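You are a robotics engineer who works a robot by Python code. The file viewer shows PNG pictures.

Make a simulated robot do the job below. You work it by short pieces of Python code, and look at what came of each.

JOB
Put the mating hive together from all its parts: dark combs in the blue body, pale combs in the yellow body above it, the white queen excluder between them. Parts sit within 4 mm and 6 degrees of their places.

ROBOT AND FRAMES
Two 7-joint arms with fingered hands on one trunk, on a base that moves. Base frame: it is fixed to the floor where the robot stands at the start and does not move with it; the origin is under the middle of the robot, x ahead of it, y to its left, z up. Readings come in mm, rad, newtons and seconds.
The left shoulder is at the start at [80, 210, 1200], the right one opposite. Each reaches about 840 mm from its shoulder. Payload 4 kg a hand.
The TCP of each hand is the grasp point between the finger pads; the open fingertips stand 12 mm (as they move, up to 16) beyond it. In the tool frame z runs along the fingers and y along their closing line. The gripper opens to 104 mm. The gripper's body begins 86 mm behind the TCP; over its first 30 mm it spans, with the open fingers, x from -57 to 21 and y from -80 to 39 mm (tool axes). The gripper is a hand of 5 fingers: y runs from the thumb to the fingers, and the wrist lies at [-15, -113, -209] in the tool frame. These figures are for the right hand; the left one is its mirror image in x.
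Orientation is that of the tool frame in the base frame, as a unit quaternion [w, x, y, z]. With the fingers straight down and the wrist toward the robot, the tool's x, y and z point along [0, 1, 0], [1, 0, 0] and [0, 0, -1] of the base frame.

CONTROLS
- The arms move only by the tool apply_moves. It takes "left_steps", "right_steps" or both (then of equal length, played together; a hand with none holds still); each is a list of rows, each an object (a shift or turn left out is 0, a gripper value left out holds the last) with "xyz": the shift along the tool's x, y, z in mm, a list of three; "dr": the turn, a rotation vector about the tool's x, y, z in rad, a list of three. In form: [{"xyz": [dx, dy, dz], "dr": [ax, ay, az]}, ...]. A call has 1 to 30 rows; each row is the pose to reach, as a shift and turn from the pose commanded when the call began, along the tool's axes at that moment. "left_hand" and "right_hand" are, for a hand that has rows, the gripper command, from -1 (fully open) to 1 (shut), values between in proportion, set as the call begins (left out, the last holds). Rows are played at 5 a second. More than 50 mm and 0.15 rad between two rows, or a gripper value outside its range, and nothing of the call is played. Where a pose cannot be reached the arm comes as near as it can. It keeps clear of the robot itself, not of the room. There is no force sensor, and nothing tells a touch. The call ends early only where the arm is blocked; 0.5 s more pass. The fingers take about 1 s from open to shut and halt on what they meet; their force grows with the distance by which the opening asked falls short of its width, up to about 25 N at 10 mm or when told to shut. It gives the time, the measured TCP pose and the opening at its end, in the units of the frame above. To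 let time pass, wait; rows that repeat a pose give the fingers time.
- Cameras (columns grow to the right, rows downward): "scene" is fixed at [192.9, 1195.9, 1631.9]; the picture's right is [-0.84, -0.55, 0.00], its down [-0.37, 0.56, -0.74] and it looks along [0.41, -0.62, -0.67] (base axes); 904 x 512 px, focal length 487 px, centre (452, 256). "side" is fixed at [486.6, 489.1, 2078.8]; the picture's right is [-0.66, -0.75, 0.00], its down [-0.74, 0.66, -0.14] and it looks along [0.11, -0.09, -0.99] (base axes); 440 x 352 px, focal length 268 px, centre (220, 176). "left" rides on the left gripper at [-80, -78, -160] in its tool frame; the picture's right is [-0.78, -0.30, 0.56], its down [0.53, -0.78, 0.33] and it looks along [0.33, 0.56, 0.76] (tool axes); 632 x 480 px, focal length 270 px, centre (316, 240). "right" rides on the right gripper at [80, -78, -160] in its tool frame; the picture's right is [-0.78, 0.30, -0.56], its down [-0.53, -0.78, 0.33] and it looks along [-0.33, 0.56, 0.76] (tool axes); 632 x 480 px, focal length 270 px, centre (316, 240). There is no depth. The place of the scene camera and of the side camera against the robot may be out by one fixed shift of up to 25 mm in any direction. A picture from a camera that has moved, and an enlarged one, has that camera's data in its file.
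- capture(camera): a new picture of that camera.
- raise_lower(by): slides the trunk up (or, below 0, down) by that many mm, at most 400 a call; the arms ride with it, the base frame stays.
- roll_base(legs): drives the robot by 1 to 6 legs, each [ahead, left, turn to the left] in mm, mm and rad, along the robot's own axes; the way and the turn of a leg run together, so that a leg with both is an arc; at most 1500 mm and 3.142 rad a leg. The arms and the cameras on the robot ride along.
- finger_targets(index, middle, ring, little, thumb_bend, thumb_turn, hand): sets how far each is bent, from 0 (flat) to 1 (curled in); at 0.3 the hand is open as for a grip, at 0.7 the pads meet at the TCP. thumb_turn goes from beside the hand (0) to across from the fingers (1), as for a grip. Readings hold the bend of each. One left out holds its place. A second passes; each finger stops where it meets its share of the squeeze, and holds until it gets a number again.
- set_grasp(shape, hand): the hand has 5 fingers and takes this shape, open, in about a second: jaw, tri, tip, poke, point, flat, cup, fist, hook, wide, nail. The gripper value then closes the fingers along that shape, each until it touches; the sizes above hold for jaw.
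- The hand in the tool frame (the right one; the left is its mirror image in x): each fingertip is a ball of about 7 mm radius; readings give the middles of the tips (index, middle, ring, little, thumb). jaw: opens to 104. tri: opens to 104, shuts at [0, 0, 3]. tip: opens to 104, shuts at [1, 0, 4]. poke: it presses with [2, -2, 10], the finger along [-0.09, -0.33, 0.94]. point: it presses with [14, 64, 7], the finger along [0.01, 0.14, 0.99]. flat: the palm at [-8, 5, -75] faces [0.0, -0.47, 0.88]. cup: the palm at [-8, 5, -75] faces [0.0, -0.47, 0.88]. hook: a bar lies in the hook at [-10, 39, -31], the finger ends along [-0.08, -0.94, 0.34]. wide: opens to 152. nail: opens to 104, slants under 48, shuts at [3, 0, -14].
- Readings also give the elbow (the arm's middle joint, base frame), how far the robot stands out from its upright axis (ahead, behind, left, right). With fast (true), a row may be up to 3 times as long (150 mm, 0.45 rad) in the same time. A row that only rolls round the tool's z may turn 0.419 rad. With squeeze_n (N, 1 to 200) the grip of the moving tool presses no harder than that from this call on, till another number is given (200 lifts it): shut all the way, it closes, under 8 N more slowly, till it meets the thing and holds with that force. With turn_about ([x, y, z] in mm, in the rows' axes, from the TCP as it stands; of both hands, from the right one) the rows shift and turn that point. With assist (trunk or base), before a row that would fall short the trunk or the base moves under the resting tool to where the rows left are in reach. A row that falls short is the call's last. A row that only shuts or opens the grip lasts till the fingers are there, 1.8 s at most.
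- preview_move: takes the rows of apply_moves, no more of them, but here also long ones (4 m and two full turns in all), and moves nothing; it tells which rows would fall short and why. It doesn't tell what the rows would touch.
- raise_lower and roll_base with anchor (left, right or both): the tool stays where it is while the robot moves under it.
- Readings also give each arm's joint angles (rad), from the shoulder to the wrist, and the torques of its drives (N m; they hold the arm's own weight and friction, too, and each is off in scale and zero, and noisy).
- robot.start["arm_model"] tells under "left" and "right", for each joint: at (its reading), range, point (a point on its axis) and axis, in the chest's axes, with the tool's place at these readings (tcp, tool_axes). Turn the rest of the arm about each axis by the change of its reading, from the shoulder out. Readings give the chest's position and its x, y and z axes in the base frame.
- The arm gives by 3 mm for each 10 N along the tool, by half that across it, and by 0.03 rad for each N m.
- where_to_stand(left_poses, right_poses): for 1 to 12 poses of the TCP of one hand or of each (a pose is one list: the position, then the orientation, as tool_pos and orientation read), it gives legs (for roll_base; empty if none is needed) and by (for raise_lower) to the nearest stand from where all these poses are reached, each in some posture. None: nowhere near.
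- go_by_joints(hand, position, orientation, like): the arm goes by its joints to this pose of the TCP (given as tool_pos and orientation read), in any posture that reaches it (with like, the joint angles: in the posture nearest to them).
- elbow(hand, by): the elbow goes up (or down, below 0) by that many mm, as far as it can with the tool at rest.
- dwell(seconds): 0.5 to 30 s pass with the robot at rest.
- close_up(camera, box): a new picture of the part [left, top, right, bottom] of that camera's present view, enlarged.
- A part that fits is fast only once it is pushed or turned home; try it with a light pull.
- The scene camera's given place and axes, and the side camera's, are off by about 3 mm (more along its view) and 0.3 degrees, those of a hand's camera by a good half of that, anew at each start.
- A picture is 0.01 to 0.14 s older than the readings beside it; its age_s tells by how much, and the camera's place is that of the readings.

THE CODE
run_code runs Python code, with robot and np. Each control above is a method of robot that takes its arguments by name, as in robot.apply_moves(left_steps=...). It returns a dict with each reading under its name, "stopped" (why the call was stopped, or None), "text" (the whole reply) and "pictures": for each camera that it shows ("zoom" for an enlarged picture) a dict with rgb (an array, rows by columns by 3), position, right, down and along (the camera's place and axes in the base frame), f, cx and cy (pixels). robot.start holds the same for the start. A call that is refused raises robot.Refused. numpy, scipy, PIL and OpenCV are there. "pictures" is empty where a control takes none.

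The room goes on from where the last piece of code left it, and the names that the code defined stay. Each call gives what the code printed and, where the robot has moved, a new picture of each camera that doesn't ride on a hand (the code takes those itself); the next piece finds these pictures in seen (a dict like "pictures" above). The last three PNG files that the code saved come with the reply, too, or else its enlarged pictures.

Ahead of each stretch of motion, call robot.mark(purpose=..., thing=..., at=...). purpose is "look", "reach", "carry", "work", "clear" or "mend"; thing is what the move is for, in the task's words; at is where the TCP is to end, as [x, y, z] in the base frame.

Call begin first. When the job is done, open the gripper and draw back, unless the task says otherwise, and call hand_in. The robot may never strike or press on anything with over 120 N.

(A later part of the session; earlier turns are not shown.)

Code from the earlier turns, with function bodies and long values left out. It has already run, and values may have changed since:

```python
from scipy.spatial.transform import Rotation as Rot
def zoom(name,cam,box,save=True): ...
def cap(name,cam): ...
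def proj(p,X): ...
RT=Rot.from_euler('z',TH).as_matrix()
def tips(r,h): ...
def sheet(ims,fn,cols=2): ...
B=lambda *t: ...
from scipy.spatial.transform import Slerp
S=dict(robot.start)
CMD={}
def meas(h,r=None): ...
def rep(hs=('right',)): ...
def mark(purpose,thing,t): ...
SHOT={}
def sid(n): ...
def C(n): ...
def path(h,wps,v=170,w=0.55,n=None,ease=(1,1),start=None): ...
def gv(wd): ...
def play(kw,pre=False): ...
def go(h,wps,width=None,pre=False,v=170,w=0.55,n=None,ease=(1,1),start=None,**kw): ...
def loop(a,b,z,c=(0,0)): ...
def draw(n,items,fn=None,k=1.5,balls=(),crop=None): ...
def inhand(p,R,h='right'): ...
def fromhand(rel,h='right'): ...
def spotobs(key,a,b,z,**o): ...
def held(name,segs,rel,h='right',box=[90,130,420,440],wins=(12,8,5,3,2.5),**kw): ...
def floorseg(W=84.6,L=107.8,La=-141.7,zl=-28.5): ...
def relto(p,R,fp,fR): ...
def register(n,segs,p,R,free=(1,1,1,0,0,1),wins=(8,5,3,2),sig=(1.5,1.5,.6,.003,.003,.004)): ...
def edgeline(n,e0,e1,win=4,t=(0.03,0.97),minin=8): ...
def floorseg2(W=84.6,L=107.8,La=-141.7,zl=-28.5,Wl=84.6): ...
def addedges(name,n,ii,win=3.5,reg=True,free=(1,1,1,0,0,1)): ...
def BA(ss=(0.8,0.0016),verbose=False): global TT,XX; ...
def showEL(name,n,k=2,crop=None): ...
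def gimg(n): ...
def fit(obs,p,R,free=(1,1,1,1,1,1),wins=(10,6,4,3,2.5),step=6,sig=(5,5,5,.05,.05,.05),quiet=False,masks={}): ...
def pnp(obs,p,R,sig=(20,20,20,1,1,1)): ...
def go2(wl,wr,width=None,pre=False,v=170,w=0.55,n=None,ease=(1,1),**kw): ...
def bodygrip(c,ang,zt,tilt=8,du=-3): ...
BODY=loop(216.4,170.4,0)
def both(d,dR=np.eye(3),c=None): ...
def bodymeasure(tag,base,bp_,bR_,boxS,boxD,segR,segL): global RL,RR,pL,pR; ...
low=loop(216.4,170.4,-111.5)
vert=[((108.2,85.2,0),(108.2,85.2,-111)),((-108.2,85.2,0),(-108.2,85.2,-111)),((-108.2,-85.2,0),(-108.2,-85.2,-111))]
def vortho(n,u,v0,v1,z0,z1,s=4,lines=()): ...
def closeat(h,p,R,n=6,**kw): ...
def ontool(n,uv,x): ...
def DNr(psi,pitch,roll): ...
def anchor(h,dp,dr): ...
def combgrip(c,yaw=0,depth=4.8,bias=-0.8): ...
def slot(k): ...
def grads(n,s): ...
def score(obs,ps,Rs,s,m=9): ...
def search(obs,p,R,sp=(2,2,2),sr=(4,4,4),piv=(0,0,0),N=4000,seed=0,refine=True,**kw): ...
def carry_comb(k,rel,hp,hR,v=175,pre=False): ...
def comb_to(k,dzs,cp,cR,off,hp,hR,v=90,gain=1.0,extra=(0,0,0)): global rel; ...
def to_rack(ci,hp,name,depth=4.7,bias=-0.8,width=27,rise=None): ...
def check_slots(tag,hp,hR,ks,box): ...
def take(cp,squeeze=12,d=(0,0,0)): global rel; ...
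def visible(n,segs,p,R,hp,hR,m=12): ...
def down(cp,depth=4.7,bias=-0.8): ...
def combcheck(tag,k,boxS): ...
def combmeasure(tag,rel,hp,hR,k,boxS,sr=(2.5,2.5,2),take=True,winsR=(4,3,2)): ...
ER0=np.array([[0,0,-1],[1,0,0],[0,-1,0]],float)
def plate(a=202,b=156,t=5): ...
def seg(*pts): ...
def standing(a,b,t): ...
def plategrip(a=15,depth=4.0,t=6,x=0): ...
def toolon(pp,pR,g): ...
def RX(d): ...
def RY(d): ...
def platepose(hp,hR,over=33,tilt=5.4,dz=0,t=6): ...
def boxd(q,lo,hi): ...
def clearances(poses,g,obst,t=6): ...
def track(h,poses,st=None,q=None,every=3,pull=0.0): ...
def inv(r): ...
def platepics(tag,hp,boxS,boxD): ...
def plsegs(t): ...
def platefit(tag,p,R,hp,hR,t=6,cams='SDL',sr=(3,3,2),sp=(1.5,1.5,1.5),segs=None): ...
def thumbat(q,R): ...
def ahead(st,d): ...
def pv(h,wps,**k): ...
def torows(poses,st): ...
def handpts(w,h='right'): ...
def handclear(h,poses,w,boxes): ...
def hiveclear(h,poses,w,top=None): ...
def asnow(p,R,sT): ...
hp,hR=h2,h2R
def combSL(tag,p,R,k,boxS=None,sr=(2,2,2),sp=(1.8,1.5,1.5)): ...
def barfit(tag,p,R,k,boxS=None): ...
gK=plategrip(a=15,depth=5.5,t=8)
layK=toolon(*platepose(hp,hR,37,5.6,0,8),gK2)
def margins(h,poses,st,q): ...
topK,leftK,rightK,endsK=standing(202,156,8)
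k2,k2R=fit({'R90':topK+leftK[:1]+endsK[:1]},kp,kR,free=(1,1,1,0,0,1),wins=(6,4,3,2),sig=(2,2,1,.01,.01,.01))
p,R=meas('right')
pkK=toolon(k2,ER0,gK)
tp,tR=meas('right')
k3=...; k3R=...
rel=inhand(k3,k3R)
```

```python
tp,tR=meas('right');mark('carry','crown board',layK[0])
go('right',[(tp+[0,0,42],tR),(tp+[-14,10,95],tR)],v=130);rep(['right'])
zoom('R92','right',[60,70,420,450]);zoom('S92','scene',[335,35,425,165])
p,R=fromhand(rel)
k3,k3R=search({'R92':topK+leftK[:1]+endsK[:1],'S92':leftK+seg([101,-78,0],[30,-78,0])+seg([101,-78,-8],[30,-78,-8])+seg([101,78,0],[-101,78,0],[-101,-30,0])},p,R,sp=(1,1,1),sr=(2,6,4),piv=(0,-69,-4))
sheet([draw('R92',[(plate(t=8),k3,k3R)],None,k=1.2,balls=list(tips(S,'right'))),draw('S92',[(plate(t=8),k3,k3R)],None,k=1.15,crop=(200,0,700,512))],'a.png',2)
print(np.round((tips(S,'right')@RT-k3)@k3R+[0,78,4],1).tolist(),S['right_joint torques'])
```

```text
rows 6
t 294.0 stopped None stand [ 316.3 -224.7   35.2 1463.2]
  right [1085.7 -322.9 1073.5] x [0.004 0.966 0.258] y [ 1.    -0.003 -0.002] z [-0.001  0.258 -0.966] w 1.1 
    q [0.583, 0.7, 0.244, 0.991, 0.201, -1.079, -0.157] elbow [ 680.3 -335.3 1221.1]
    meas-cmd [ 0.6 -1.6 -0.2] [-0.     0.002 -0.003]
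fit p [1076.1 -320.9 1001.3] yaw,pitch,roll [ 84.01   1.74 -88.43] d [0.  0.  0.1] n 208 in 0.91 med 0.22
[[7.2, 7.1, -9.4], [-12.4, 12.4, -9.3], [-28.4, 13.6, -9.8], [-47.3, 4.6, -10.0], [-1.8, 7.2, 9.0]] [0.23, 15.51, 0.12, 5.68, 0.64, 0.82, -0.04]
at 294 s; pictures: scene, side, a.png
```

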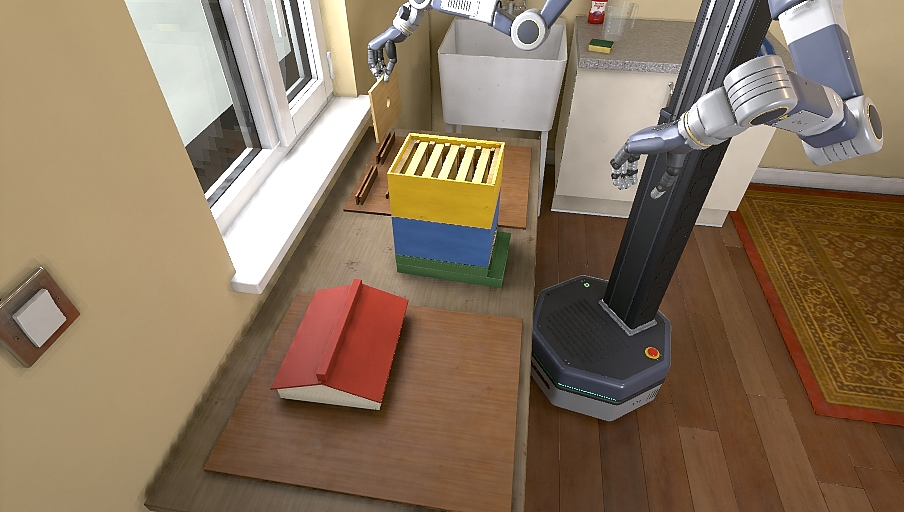

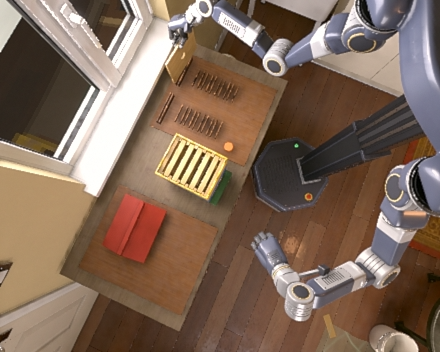

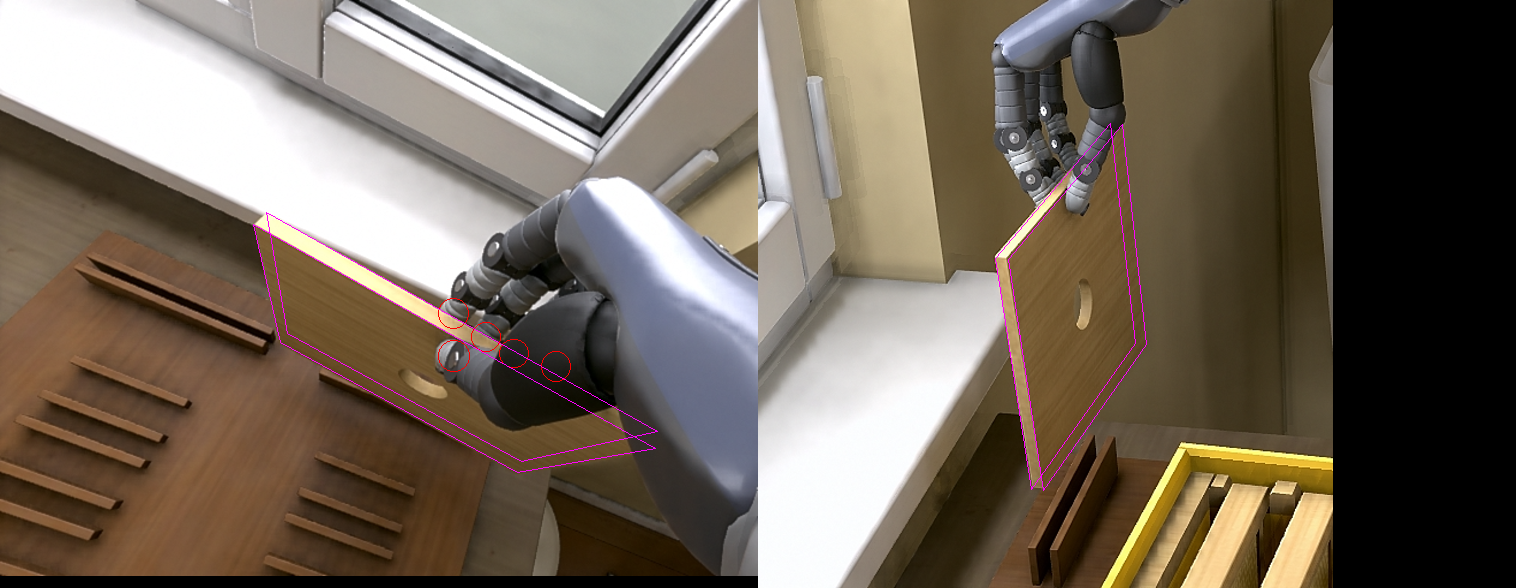

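```python
rel=inhand(k3,k3R);g2=inv(rel)
OB2={'hive':([711,25,820],[936,206,1099]),'racks':([760,-440,820],[1125,-30,860]),'sill':([1174,-900,880],[1400,900,925]),'wall':([1250,-900,800],[1500,900,2000])}
tp,tR=meas('right')
pl=toolon(*platepose(hp,hR,38,1.5,62,8),g2);sl=Slerp([0,1],Rot.from_matrix([tR,pl[1]]))
wps=[(np.array([1030,-290,1115.]),sl(0.2).as_matrix()),(np.array([945,-215,1160.]),sl(0.6).as_matrix()),(np.array([860,-100,1172.]),sl(0.95).as_matrix()),pl]
poses,_=path('right',wps,v=150,w=0.5);print(len(poses),clearances([(tp,tR)]+poses,g2,OB2,8),pl[0])
q=track('right',poses,every=4)
go('right',wps,v=150,w=0.5,pre=True)
```

```text
25 {('plate', 'hive'): 40.2, ('hand', 'hive'): 22.7, ('plate', 'racks'): 63.1, ('hand', 'racks'): 194.8, ('plate', 'sill'): 88.4, ('hand', 'sill'): 145.8, ('plate', 'wall'): 158.3, ('hand', 'wall'): 115.8} [ 815.692    4.938 1153.181]
0 [1079. -319. 1079.] [0.56, 0.69, 0.25, 1.02, 0.18, -1.12, -0.09] m 0.89 e 0.0 [ 678. -339. 1220.]
4 [1026. -287. 1118.] [0.48, 0.63, 0.33, 1.26, 0.18, -1.42, 0.3] m 0.59 e 0.0 [ 662. -324. 1210.]
8 [ 985. -254. 1144.] [0.39, 0.58, 0.43, 1.42, 0.23, -1.62, 0.66] m 0.39 e 0.0 [ 646. -311. 1203.]
12 [ 944. -214. 1160.] [0.25, 0.49, 0.55, 1.57, 0.34, -1.72, 1.06] m 0.29 e 0.0 [ 615. -298. 1191.]
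16 [ 898. -159. 1169.] [0.01, 0.31, 0.65, 1.75, 0.51, -1.66, 1.55] m 0.35 e 0.0 [ 557. -300. 1172.]
20 [ 849.  -79. 1170.] [-0.28, 0.08, 0.59, 1.88, 0.59, -1.34, 2.11] m 0.67 e 0.0 [ 498. -339. 1163.]
24 [ 816.    5. 1153.] [-0.47, 0.06, 0.44, 1.81, 0.43, -1.08, 2.43] m 0.57 e 0.0 [ 495. -347. 1163.]
rows 25
every row is in reach
right fingertips at the last pose, as now bent (base frame): [[747.0, 347.0, 1148.0], [728.0, 345.0, 1147.0], [712.0, 339.0, 1147.0], [698.0, 325.0, 1146.0], [739.0, 344.0, 1165.0]]
at 294 s; pictures: scene, side
```

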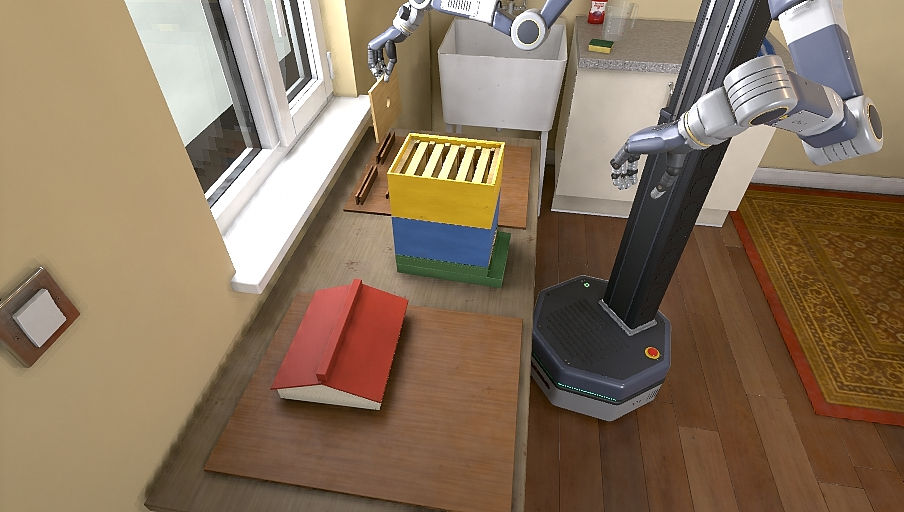

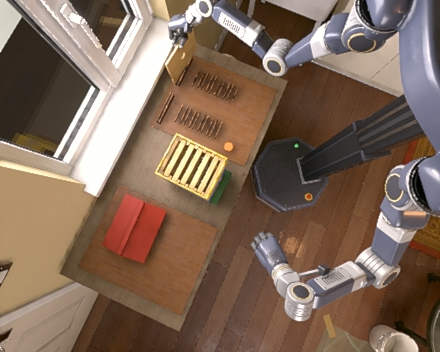

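```python
go('right',wps,v=150,w=0.5);rep(['right'])
def platepics(tag,hp,boxS,boxD):
    cap('R'+tag,'right');zoom('S'+tag,'scene',boxS);zoom('D'+tag,'side',boxD)
    c=cap('Lfull','left');q=proj(c,B(hp+[0,-10,15]));zoom('L'+tag,'left',[max(0,q[0]-85),max(0,q[1]-65),q[0]+85,q[1]+65])
KS=[375,80,535,200];KD=[140,105,245,205]
platepics('93',hp,KS,KD)
p,R=fromhand(rel)
def platefit(tag,p,R,hp,hR,t=6,cams='SDL',sr=(3,3,2),sp=(1.5,1.5,1.5),segs=None):
    SHOT.pop(sid('L'+tag),None)
    register('L'+tag,[BODY[2],vert[2],low[2],BODY[3]],hp,hR,wins=(8,5,3,2))
    sg=segs or plsegs(t);obs={n+tag:sg[n] for n in cams}
    p2,R2=search(obs,p,R,sp=sp,sr=sr,piv=(0,-70,-3))
    cs=np.array([[101,78,-t],[-101,78,-t],[101,-78,-t],[-101,-78,-t]],float);q=(p2+cs@R2.T-hp)@hR
    print('lower corners in hive frame',np.round(q,1).tolist());print('yaw,pitch,roll',np.round(Rot.from_matrix(hR.T@R2).as_euler('ZYX',degrees=True),2))
    print('tips (hive frame)',np.round((tips(S,'right')@RT-hp)@hR,1).tolist())
    sheet([draw(n+tag,[(sg[n],p2,R2),(BODY,hp,hR)],None,k=1.0 if n!='D' else 1.4) for n in 'RSLD'],'a.png',2)
    return p2,R2
piv=p+R@[0,-70,-4];Rd=hR@RX(-5)@hR.T@R
p2,R2=platefit('93',piv-Rd@[0,-70,-4],Rd,hp,hR,t=8,cams='SD',sr=(4,3,2.5))
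```

```text
rows 25
t 300.0 stopped None stand [ 316.3 -224.7   35.3 1462.8]
  right [ 813.8    5.3 1154.5] x [ 0.94  -0.323  0.113] y [ 0.098 -0.063 -0.993] z [ 0.328  0.944 -0.028] w 1.4 
    q [-0.429, 0.049, 0.407, 1.829, 0.438, -1.086, 2.431] elbow [ 491.3 -345.8 1162.9]
    meas-cmd [-0.  -0.3  1.5] [-0.005  0.003 -0.003]
fit p [ 823.2  115.4 1099. ] yaw,pitch,roll [-2.59  0.    0.  ] d [-0.6  0.5 -0. ] n 99 in 0.97 med 0.23
fit p [ 814.8   76.8 1152.7] yaw,pitch,roll [-0.23  2.66 -6.85] d [-0.   0.1  0.1] n 343 in 0.95 med 0.25
lower corners in hive frame [[89.6, 41.9, 31.8], [-112.1, 33.8, 41.1], [96.7, -112.8, 50.3], [-104.9, -120.9, 59.7]]
yaw,pitch,roll [ 2.31  2.66 -6.85]
tips (hive frame) [[4.0, -108.9, 50.2], [-14.3, -103.5, 49.7], [-31.7, -102.6, 48.9], [-48.4, -110.9, 47.8], [-5.5, -106.8, 66.0]]
at 300 s; pictures: scene, side, a.png
```

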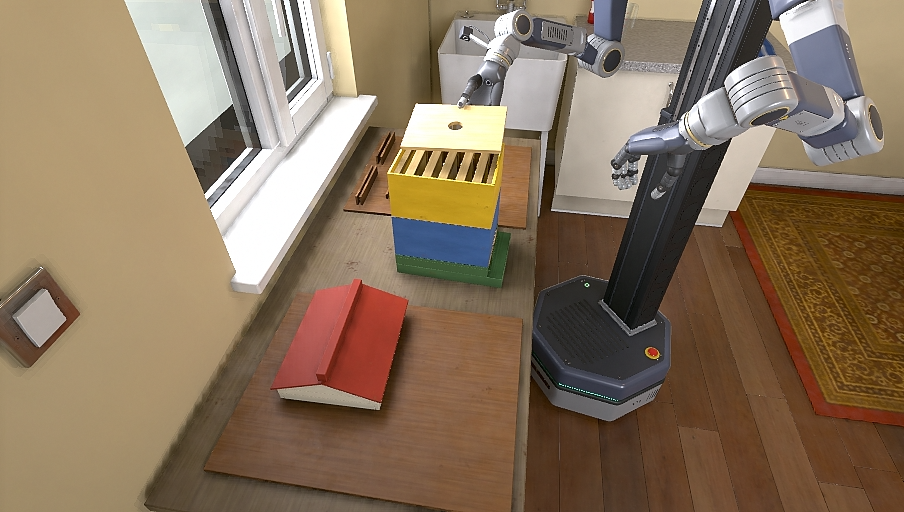

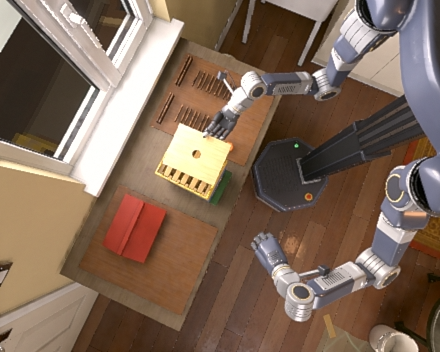

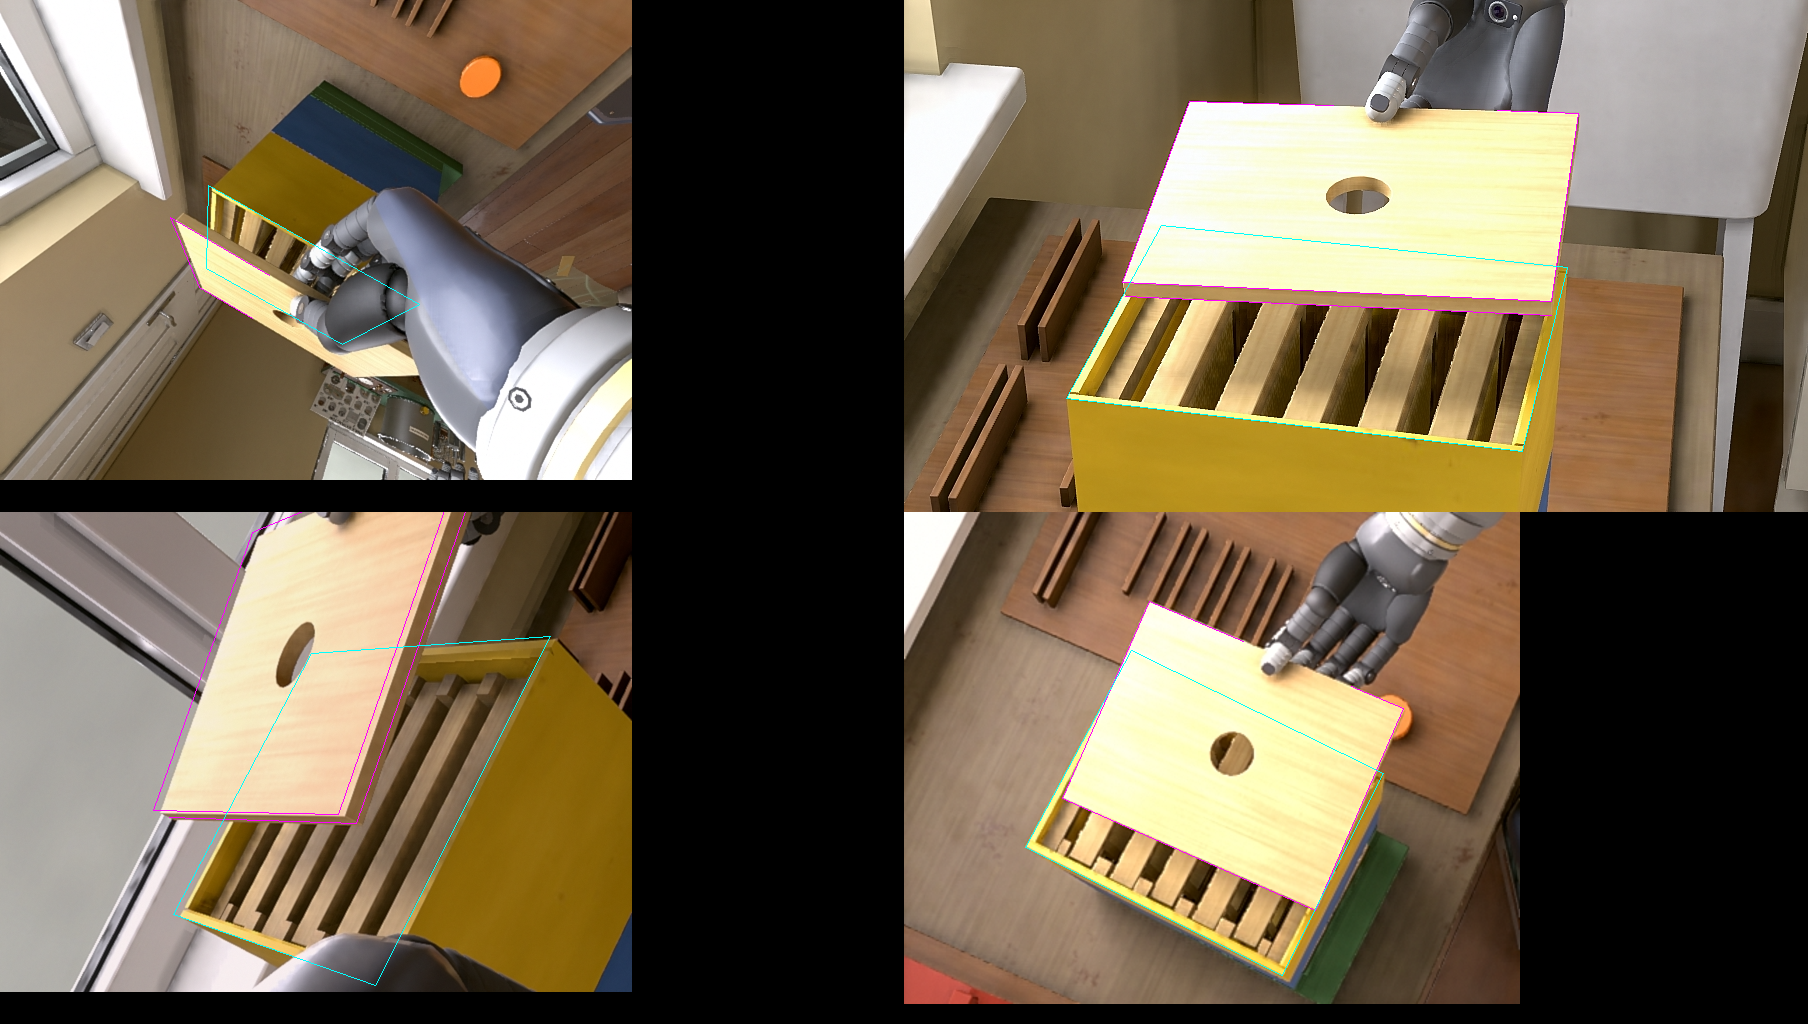

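```python
rel=inhand(p2,R2);g2=inv(rel)
w1=toolon(*platepose(hp,hR,37,7,17,8),g2)
go('right',[w1],v=60,w=0.2);rep(['right'])
platepics('94',hp,KS,KD)
p,R=fromhand(rel);p2,R2=platefit('94',p,R,hp,hR,t=8,cams='SD',sr=(1.5,1.5,1.5))
```

```text
rows 5
t 301.5 stopped None stand [ 316.3 -224.7   35.2 1462.8]
  right [ 818.9    7.  1122.7] x [ 0.921 -0.358  0.153] y [ 0.138 -0.068 -0.988] z [ 0.365  0.931 -0.013] w 1.4 
    q [-0.45, 0.002, 0.38, 1.744, 0.403, -0.901, 2.44] elbow [ 485.5 -359.8 1165.1]
    meas-cmd [ 0.5 -1.6  0.8] [-0.001  0.005 -0.001]
fit p [ 823.4  115.5 1099.1] yaw,pitch,roll [-2.53  0.    0.  ] d [-0.5  0.5  0.1] n 96 in 0.94 med 0.25
fit p [ 822.8   79.  1120.5] yaw,pitch,roll [-2.28  0.22 -6.95] d [0.1 0.5 0.2] n 336 in 0.93 med 0.24
lower corners in hive frame [[101.1, 40.9, 3.7], [-100.9, 40.0, 4.5], [101.9, -114.0, 22.6], [-100.1, -114.9, 23.4]]
yaw,pitch,roll [ 0.26  0.22 -6.95]
tips (hive frame) [[9.3, -107.2, 18.8], [-8.8, -101.2, 17.6], [-26.1, -99.6, 16.0], [-43.1, -107.3, 14.2], [-0.9, -104.8, 34.2]]
at 301 s; pictures: scene, side, a.png
```

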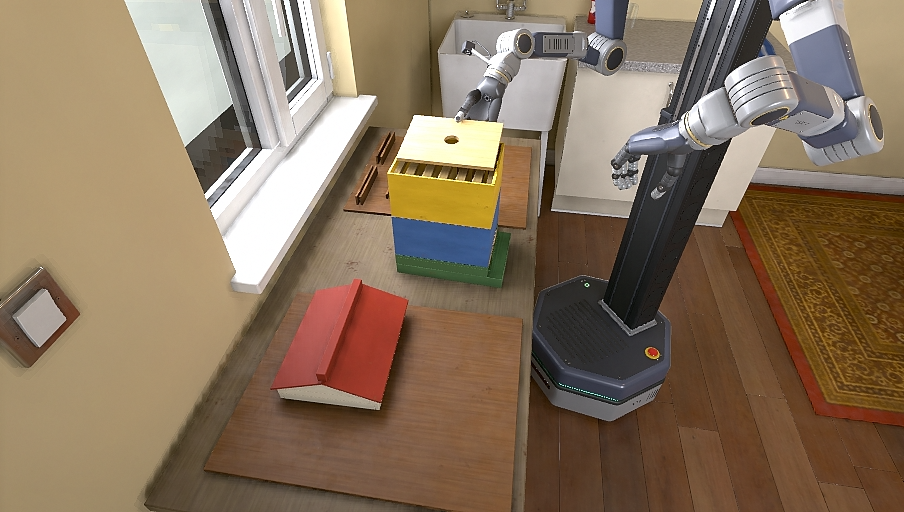

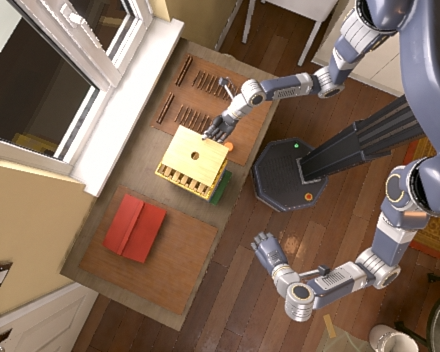

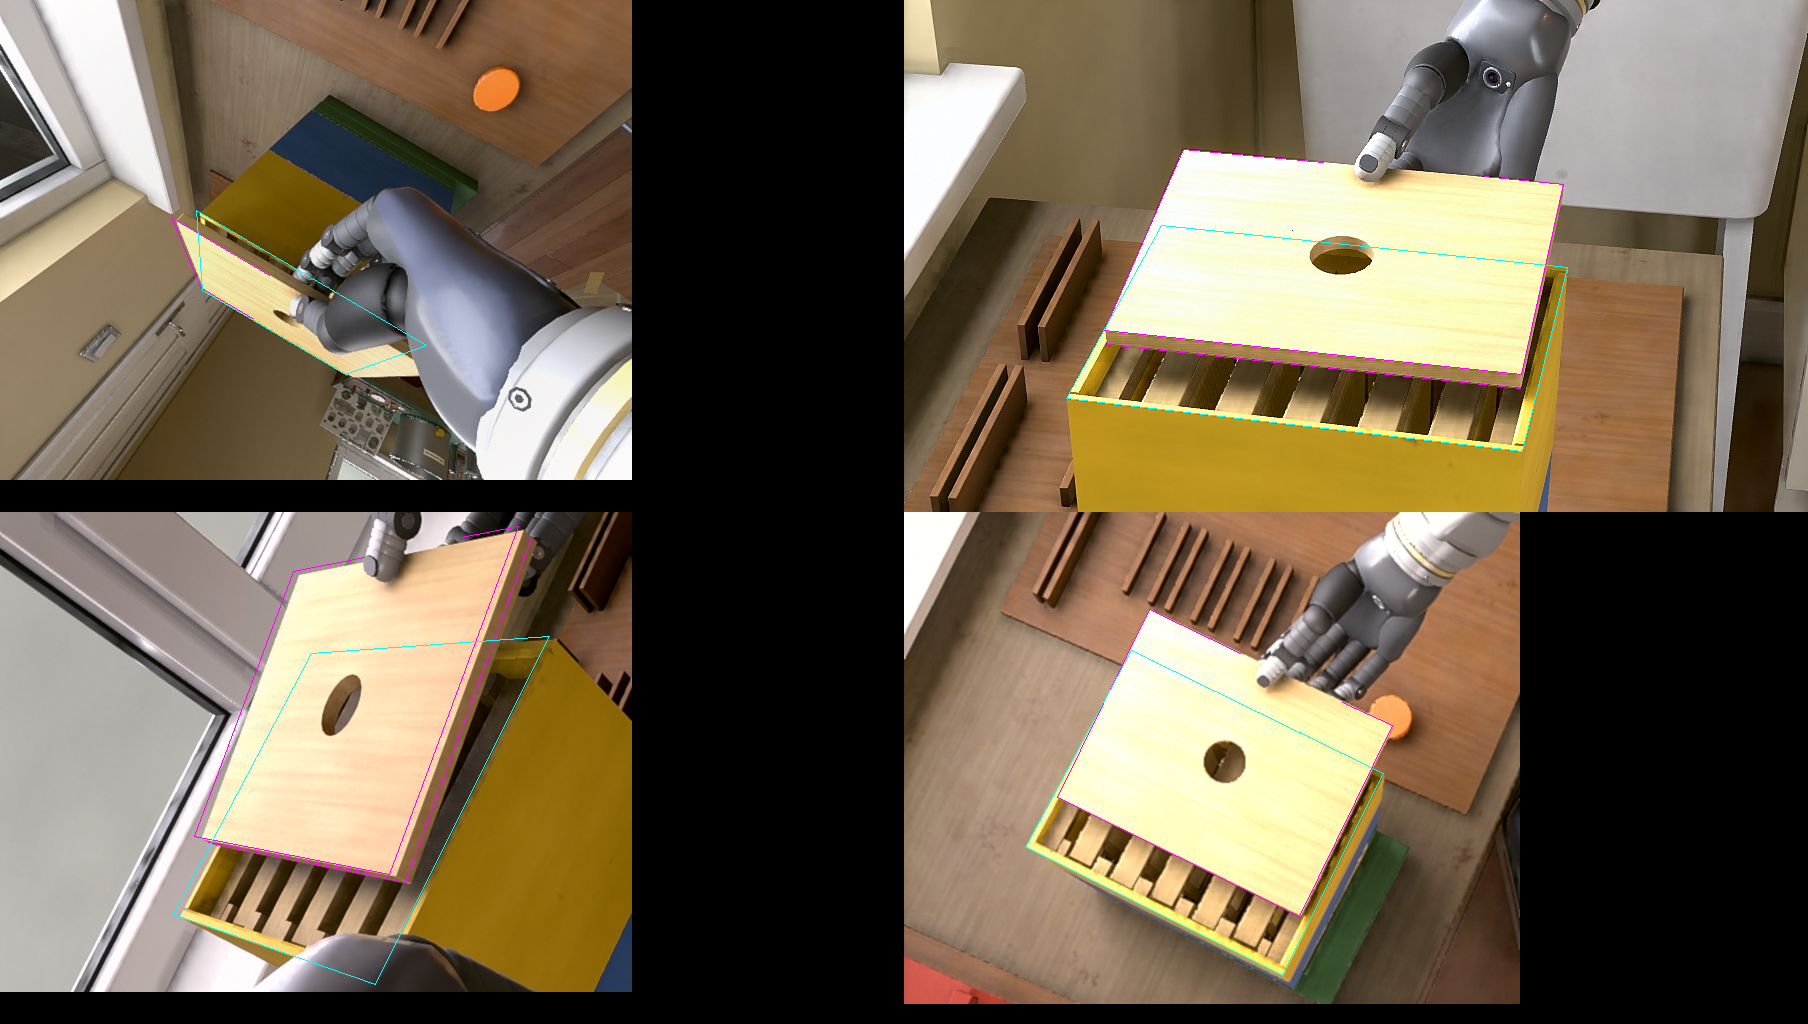

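```python
rel=inhand(p2,R2);g2=inv(rel)
wa=toolon(*platepose(hp,hR,37.5,7,12,8),g2);wb=toolon(*platepose(hp,hR,37.5,5.9,0.2,8),g2)
go('right',[wa,wb],v=30,w=0.2,n=4);rep(['right'])
platepics('95',hp,KS,KD)
p,R=fromhand(rel);p2,R2=platefit('95',p,R,hp,hR,t=8,cams='SD',sr=(1.5,1.5,1));print(S['right_joint torques'])
```

```text
rows 4
t 302.7 stopped None stand [ 316.3 -224.7   35.2 1462.8]
  right [ 817.3    8.7 1103.6] x [ 0.917 -0.365  0.16 ] y [ 0.15  -0.053 -0.987] z [0.368 0.93  0.006] w 1.4 
    q [-0.456, -0.028, 0.37, 1.691, 0.436, -0.805, 2.409] elbow [ 481.1 -369.7 1163.8]
    meas-cmd [-0.4  0.3  0.3] [-0.004 -0.003 -0.   ]
fit p [ 823.2  115.4 1098.7] yaw,pitch,roll [-2.54  0.    0.  ] d [-0.7  0.4 -0.3] n 97 in 0.97 med 0.2
fit p [ 821.3   79.2 1103.1] yaw,pitch,roll [-2.42 -0.17 -5.76] d [0.4 0.3 0.2] n 332 in 0.96 med 0.24
lower corners in hive frame [[99.9, 41.2, -11.4], [-102.1, 40.7, -12.0], [100.2, -114.1, 4.3], [-101.8, -114.5, 3.7]]
yaw,pitch,roll [ 0.12 -0.17 -5.76]
tips (hive frame) [[7.7, -105.5, -0.2], [-9.9, -100.8, -2.5], [-27.7, -97.7, -3.3], [-44.7, -105.3, -5.4], [-2.7, -103.3, 15.1]]
[-0.87, 6.51, 0.51, 6.14, 0.36, 1.18, 0.03]
at 303 s; pictures: scene, side, a.png
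```

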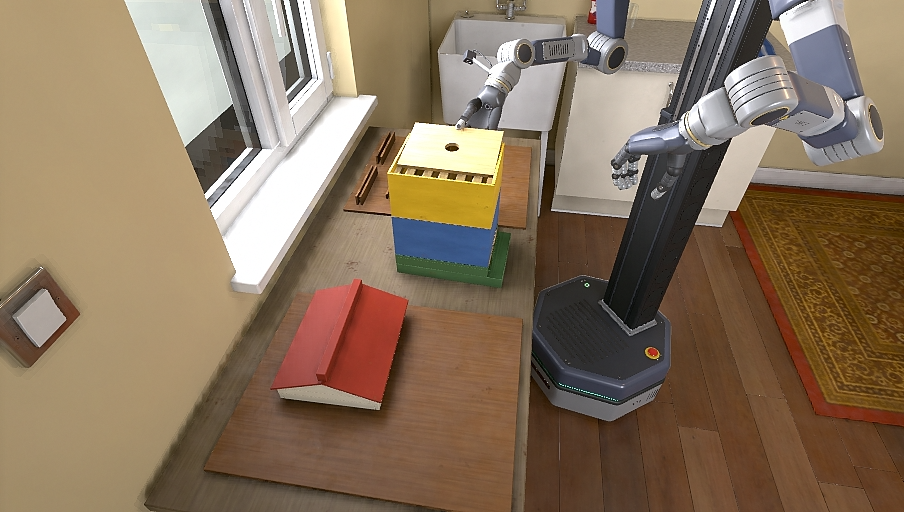

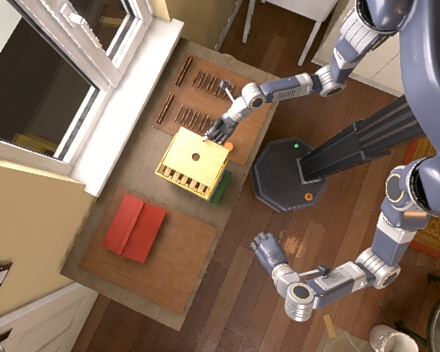

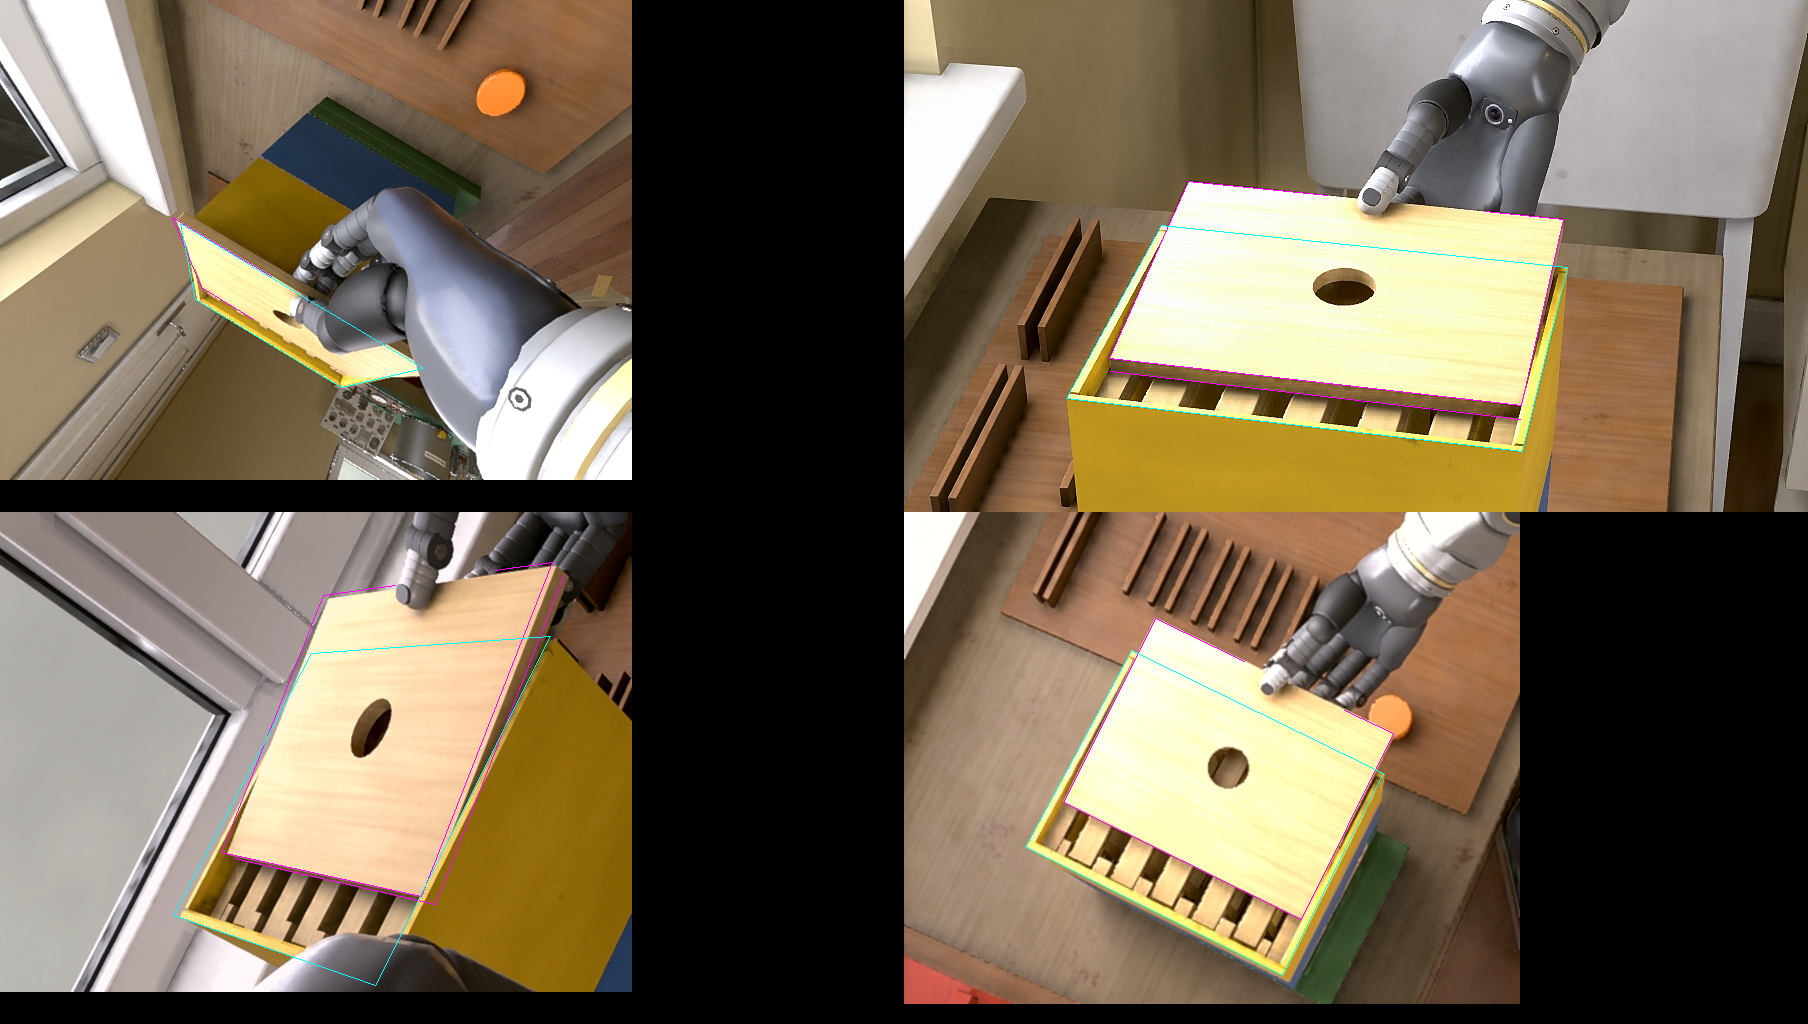

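```python
tp,tR=meas('right');Rp=hR@RX(-26)@hR.T@tR;R1=hR@RX(-10)@hR.T@tR
wps=[thumbat([-2,-123,34],R1),thumbat([0,-129,11],Rp)]
mark('clear','crown board',wps[-1][0])
poses,st=path('right',wps,v=70,w=0.45,start=(tp+[0,-2,0],tR))
rows=torows([(tp+[0,-1,0],tR),(tp+[0,-2,0],tR)]+poses,(tp,tR))
r=play({'right_steps':rows},True)
if 'every row' in r['text']:
    play({'right_steps':rows,'right_hand':gv(40)});rep(['right'])
platepics('96',hp,KS,KD)
p2,R2=platefit('96',p2,R2,hp,hR,t=8,cams='SD',sr=(1,1,1));print(S['right_joint torques'])
```

```text
every row is in reach
right fingertips at the last pose, as now bent (base frame): [[768.0, 315.0, 1082.0], [750.0, 312.0, 1079.0], [734.0, 308.0, 1077.0], [720.0, 294.0, 1078.0], [756.0, 319.0, 1096.0]]
t 305.9 stopped None stand [ 316.3 -224.7   35.2 1462.8]
  right [ 820.7  -32.4 1087.1] x [ 0.925 -0.26   0.277] y [ 0.127 -0.476 -0.87 ] z [ 0.358  0.84  -0.407] w 39.3 
    q [-0.456, 0.105, 0.353, 1.763, 0.021, -1.304, 2.482] elbow [ 503.6 -331.1 1161.9]
    meas-cmd [-0.2 -2.7 -0.2] [0.002 0.005 0.004]
fit p [ 823.2  115.5 1098.8] yaw,pitch,roll [-2.52  0.    0.  ] d [-0.6  0.5 -0.2] n 97 in 0.96 med 0.19
fit p [ 821.3   78.8 1102.7] yaw,pitch,roll [-2.38  0.04 -5.64] d [0.3 0.3 0.1] n 332 in 0.96 med 0.25
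lower corners in hive frame [[99.9, 40.9, -12.0], [-102.1, 40.3, -11.9], [100.3, -114.4, 3.3], [-101.7, -114.9, 3.5]]
yaw,pitch,roll [ 0.16  0.04 -5.64]
tips (hive frame) [[15.1, -158.2, -35.7], [-1.2, -153.7, -40.1], [-19.0, -154.2, -43.3], [-35.5, -162.4, -45.5], [-0.2, -131.6, 12.0]]
[-0.68, 6.86, 0.27, 5.58, 0.03, 0.54, 0.02]
at 306 s; pictures: scene, side, a.png
```

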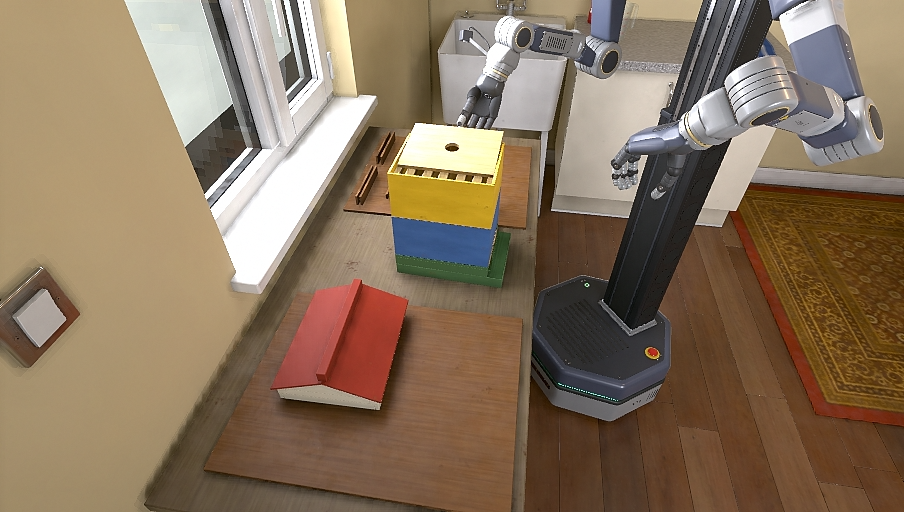

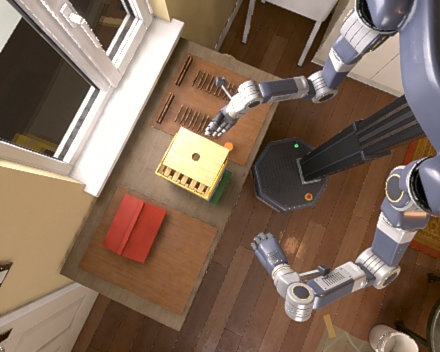

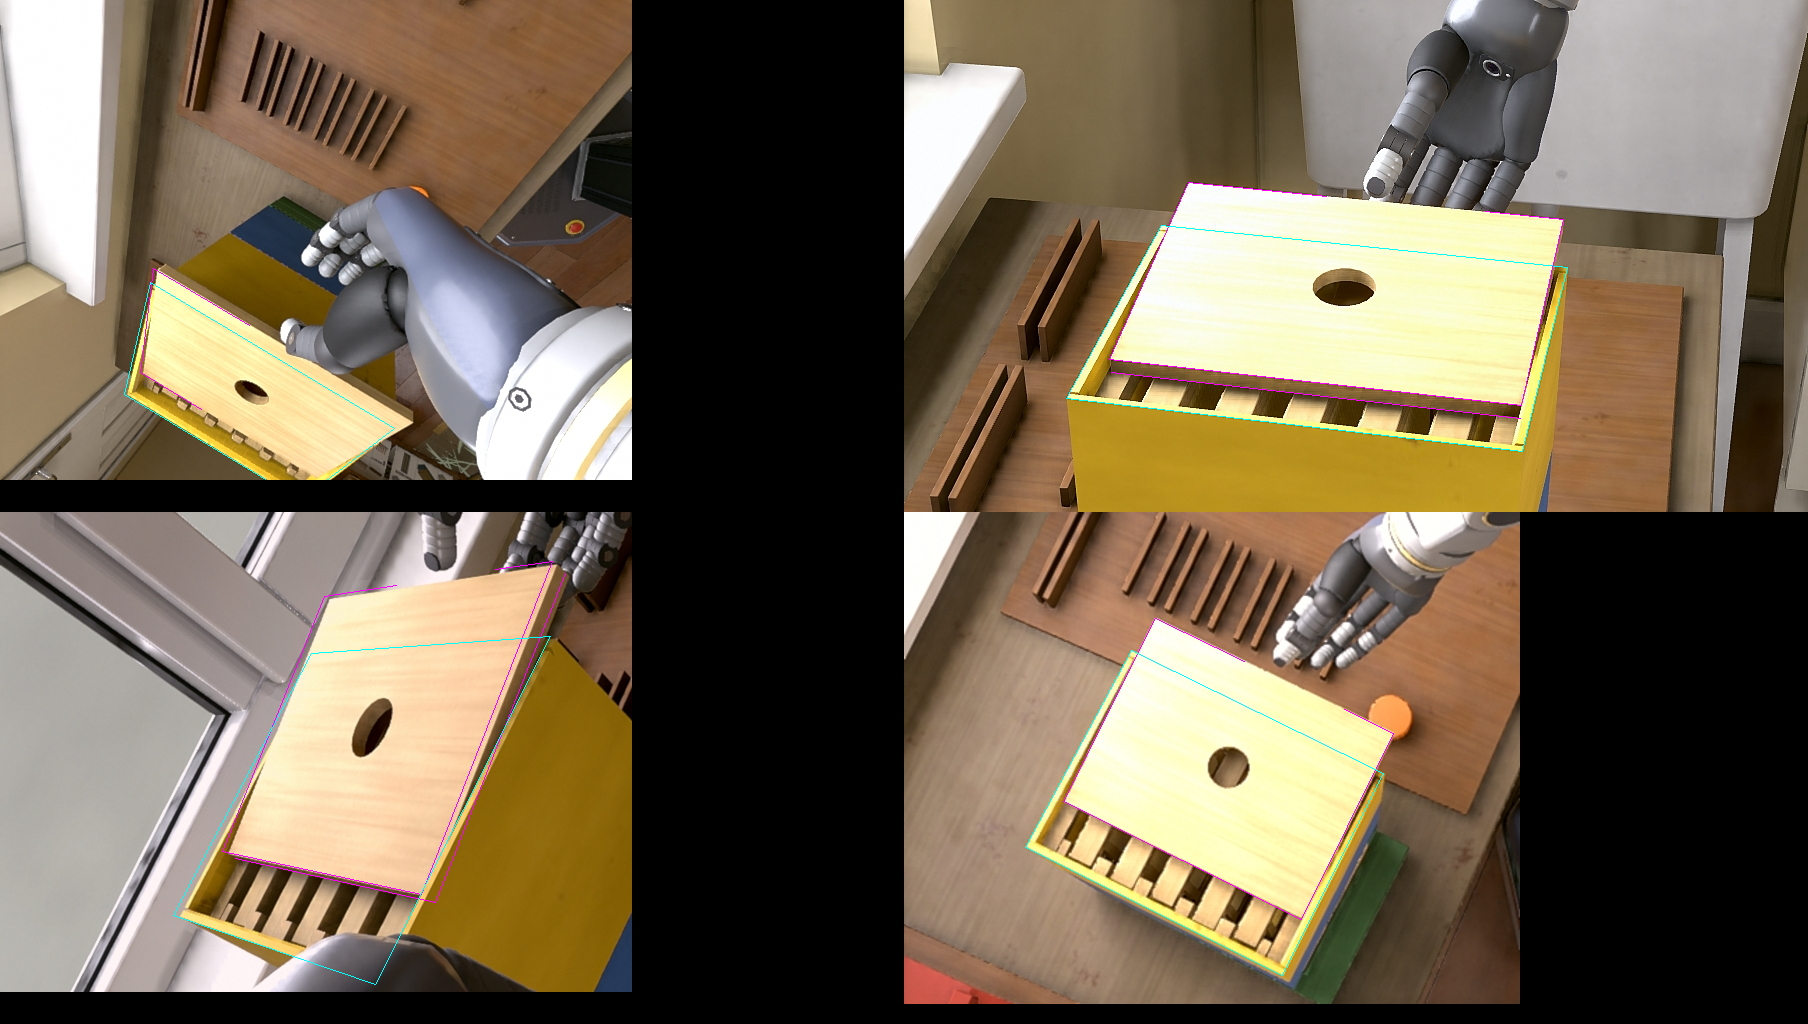

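```python
tp,tR=meas('right');p,R=CMD['right'];t0=(tips(S,'right')@RT+(p-tp)-hp)@hR;print(t0[4]);d=hR@(np.array([0.3,-82.5,9.2])-t0[4])
mark('work','crown board',tp+d)
go('right',[(p+d*[1,0.3,0.55],R),(p+d,R)],v=38,start=CMD['right']);rep(['right'])
platepics('97',hp,KS,KD)
print(np.round((tips(S,'right')@RT-hp)@hR,1).tolist(),S['right_joint torques'])
sheet([draw(n+'97',[(loop(202,156,0),hp+[0,0,-4],hR),(BODY,hp,hR)],None,k=1.0 if n!='D' else 1.4) for n in 'RSLD'],'a.png',2)
```

```text
[  -0.113 -128.821   12.29 ]
rows 8
t 307.9 stopped None stand [ 316.3 -224.7   35.3 1462.8]
  right [ 823.7   16.4 1085. ] x [ 0.923 -0.262  0.281] y [ 0.129 -0.477 -0.87 ] z [ 0.361  0.839 -0.406] w 39.4 
    q [-0.494, 0.22, 0.314, 1.627, -0.052, -1.274, 2.559] elbow [ 516.7 -303.1 1167. ]
    meas-cmd [ 0.3 -0.3  0.7] [0.001 0.001 0.002]
[[16.0, -109.4, -37.8], [-0.3, -104.8, -42.2], [-18.1, -105.4, -45.5], [-34.6, -113.5, -47.7], [0.7, -82.5, 10.0]] [-0.41, 8.48, 0.39, 5.31, -0.03, 0.71, -0.01]
at 308 s; pictures: scene, side, a.png
```

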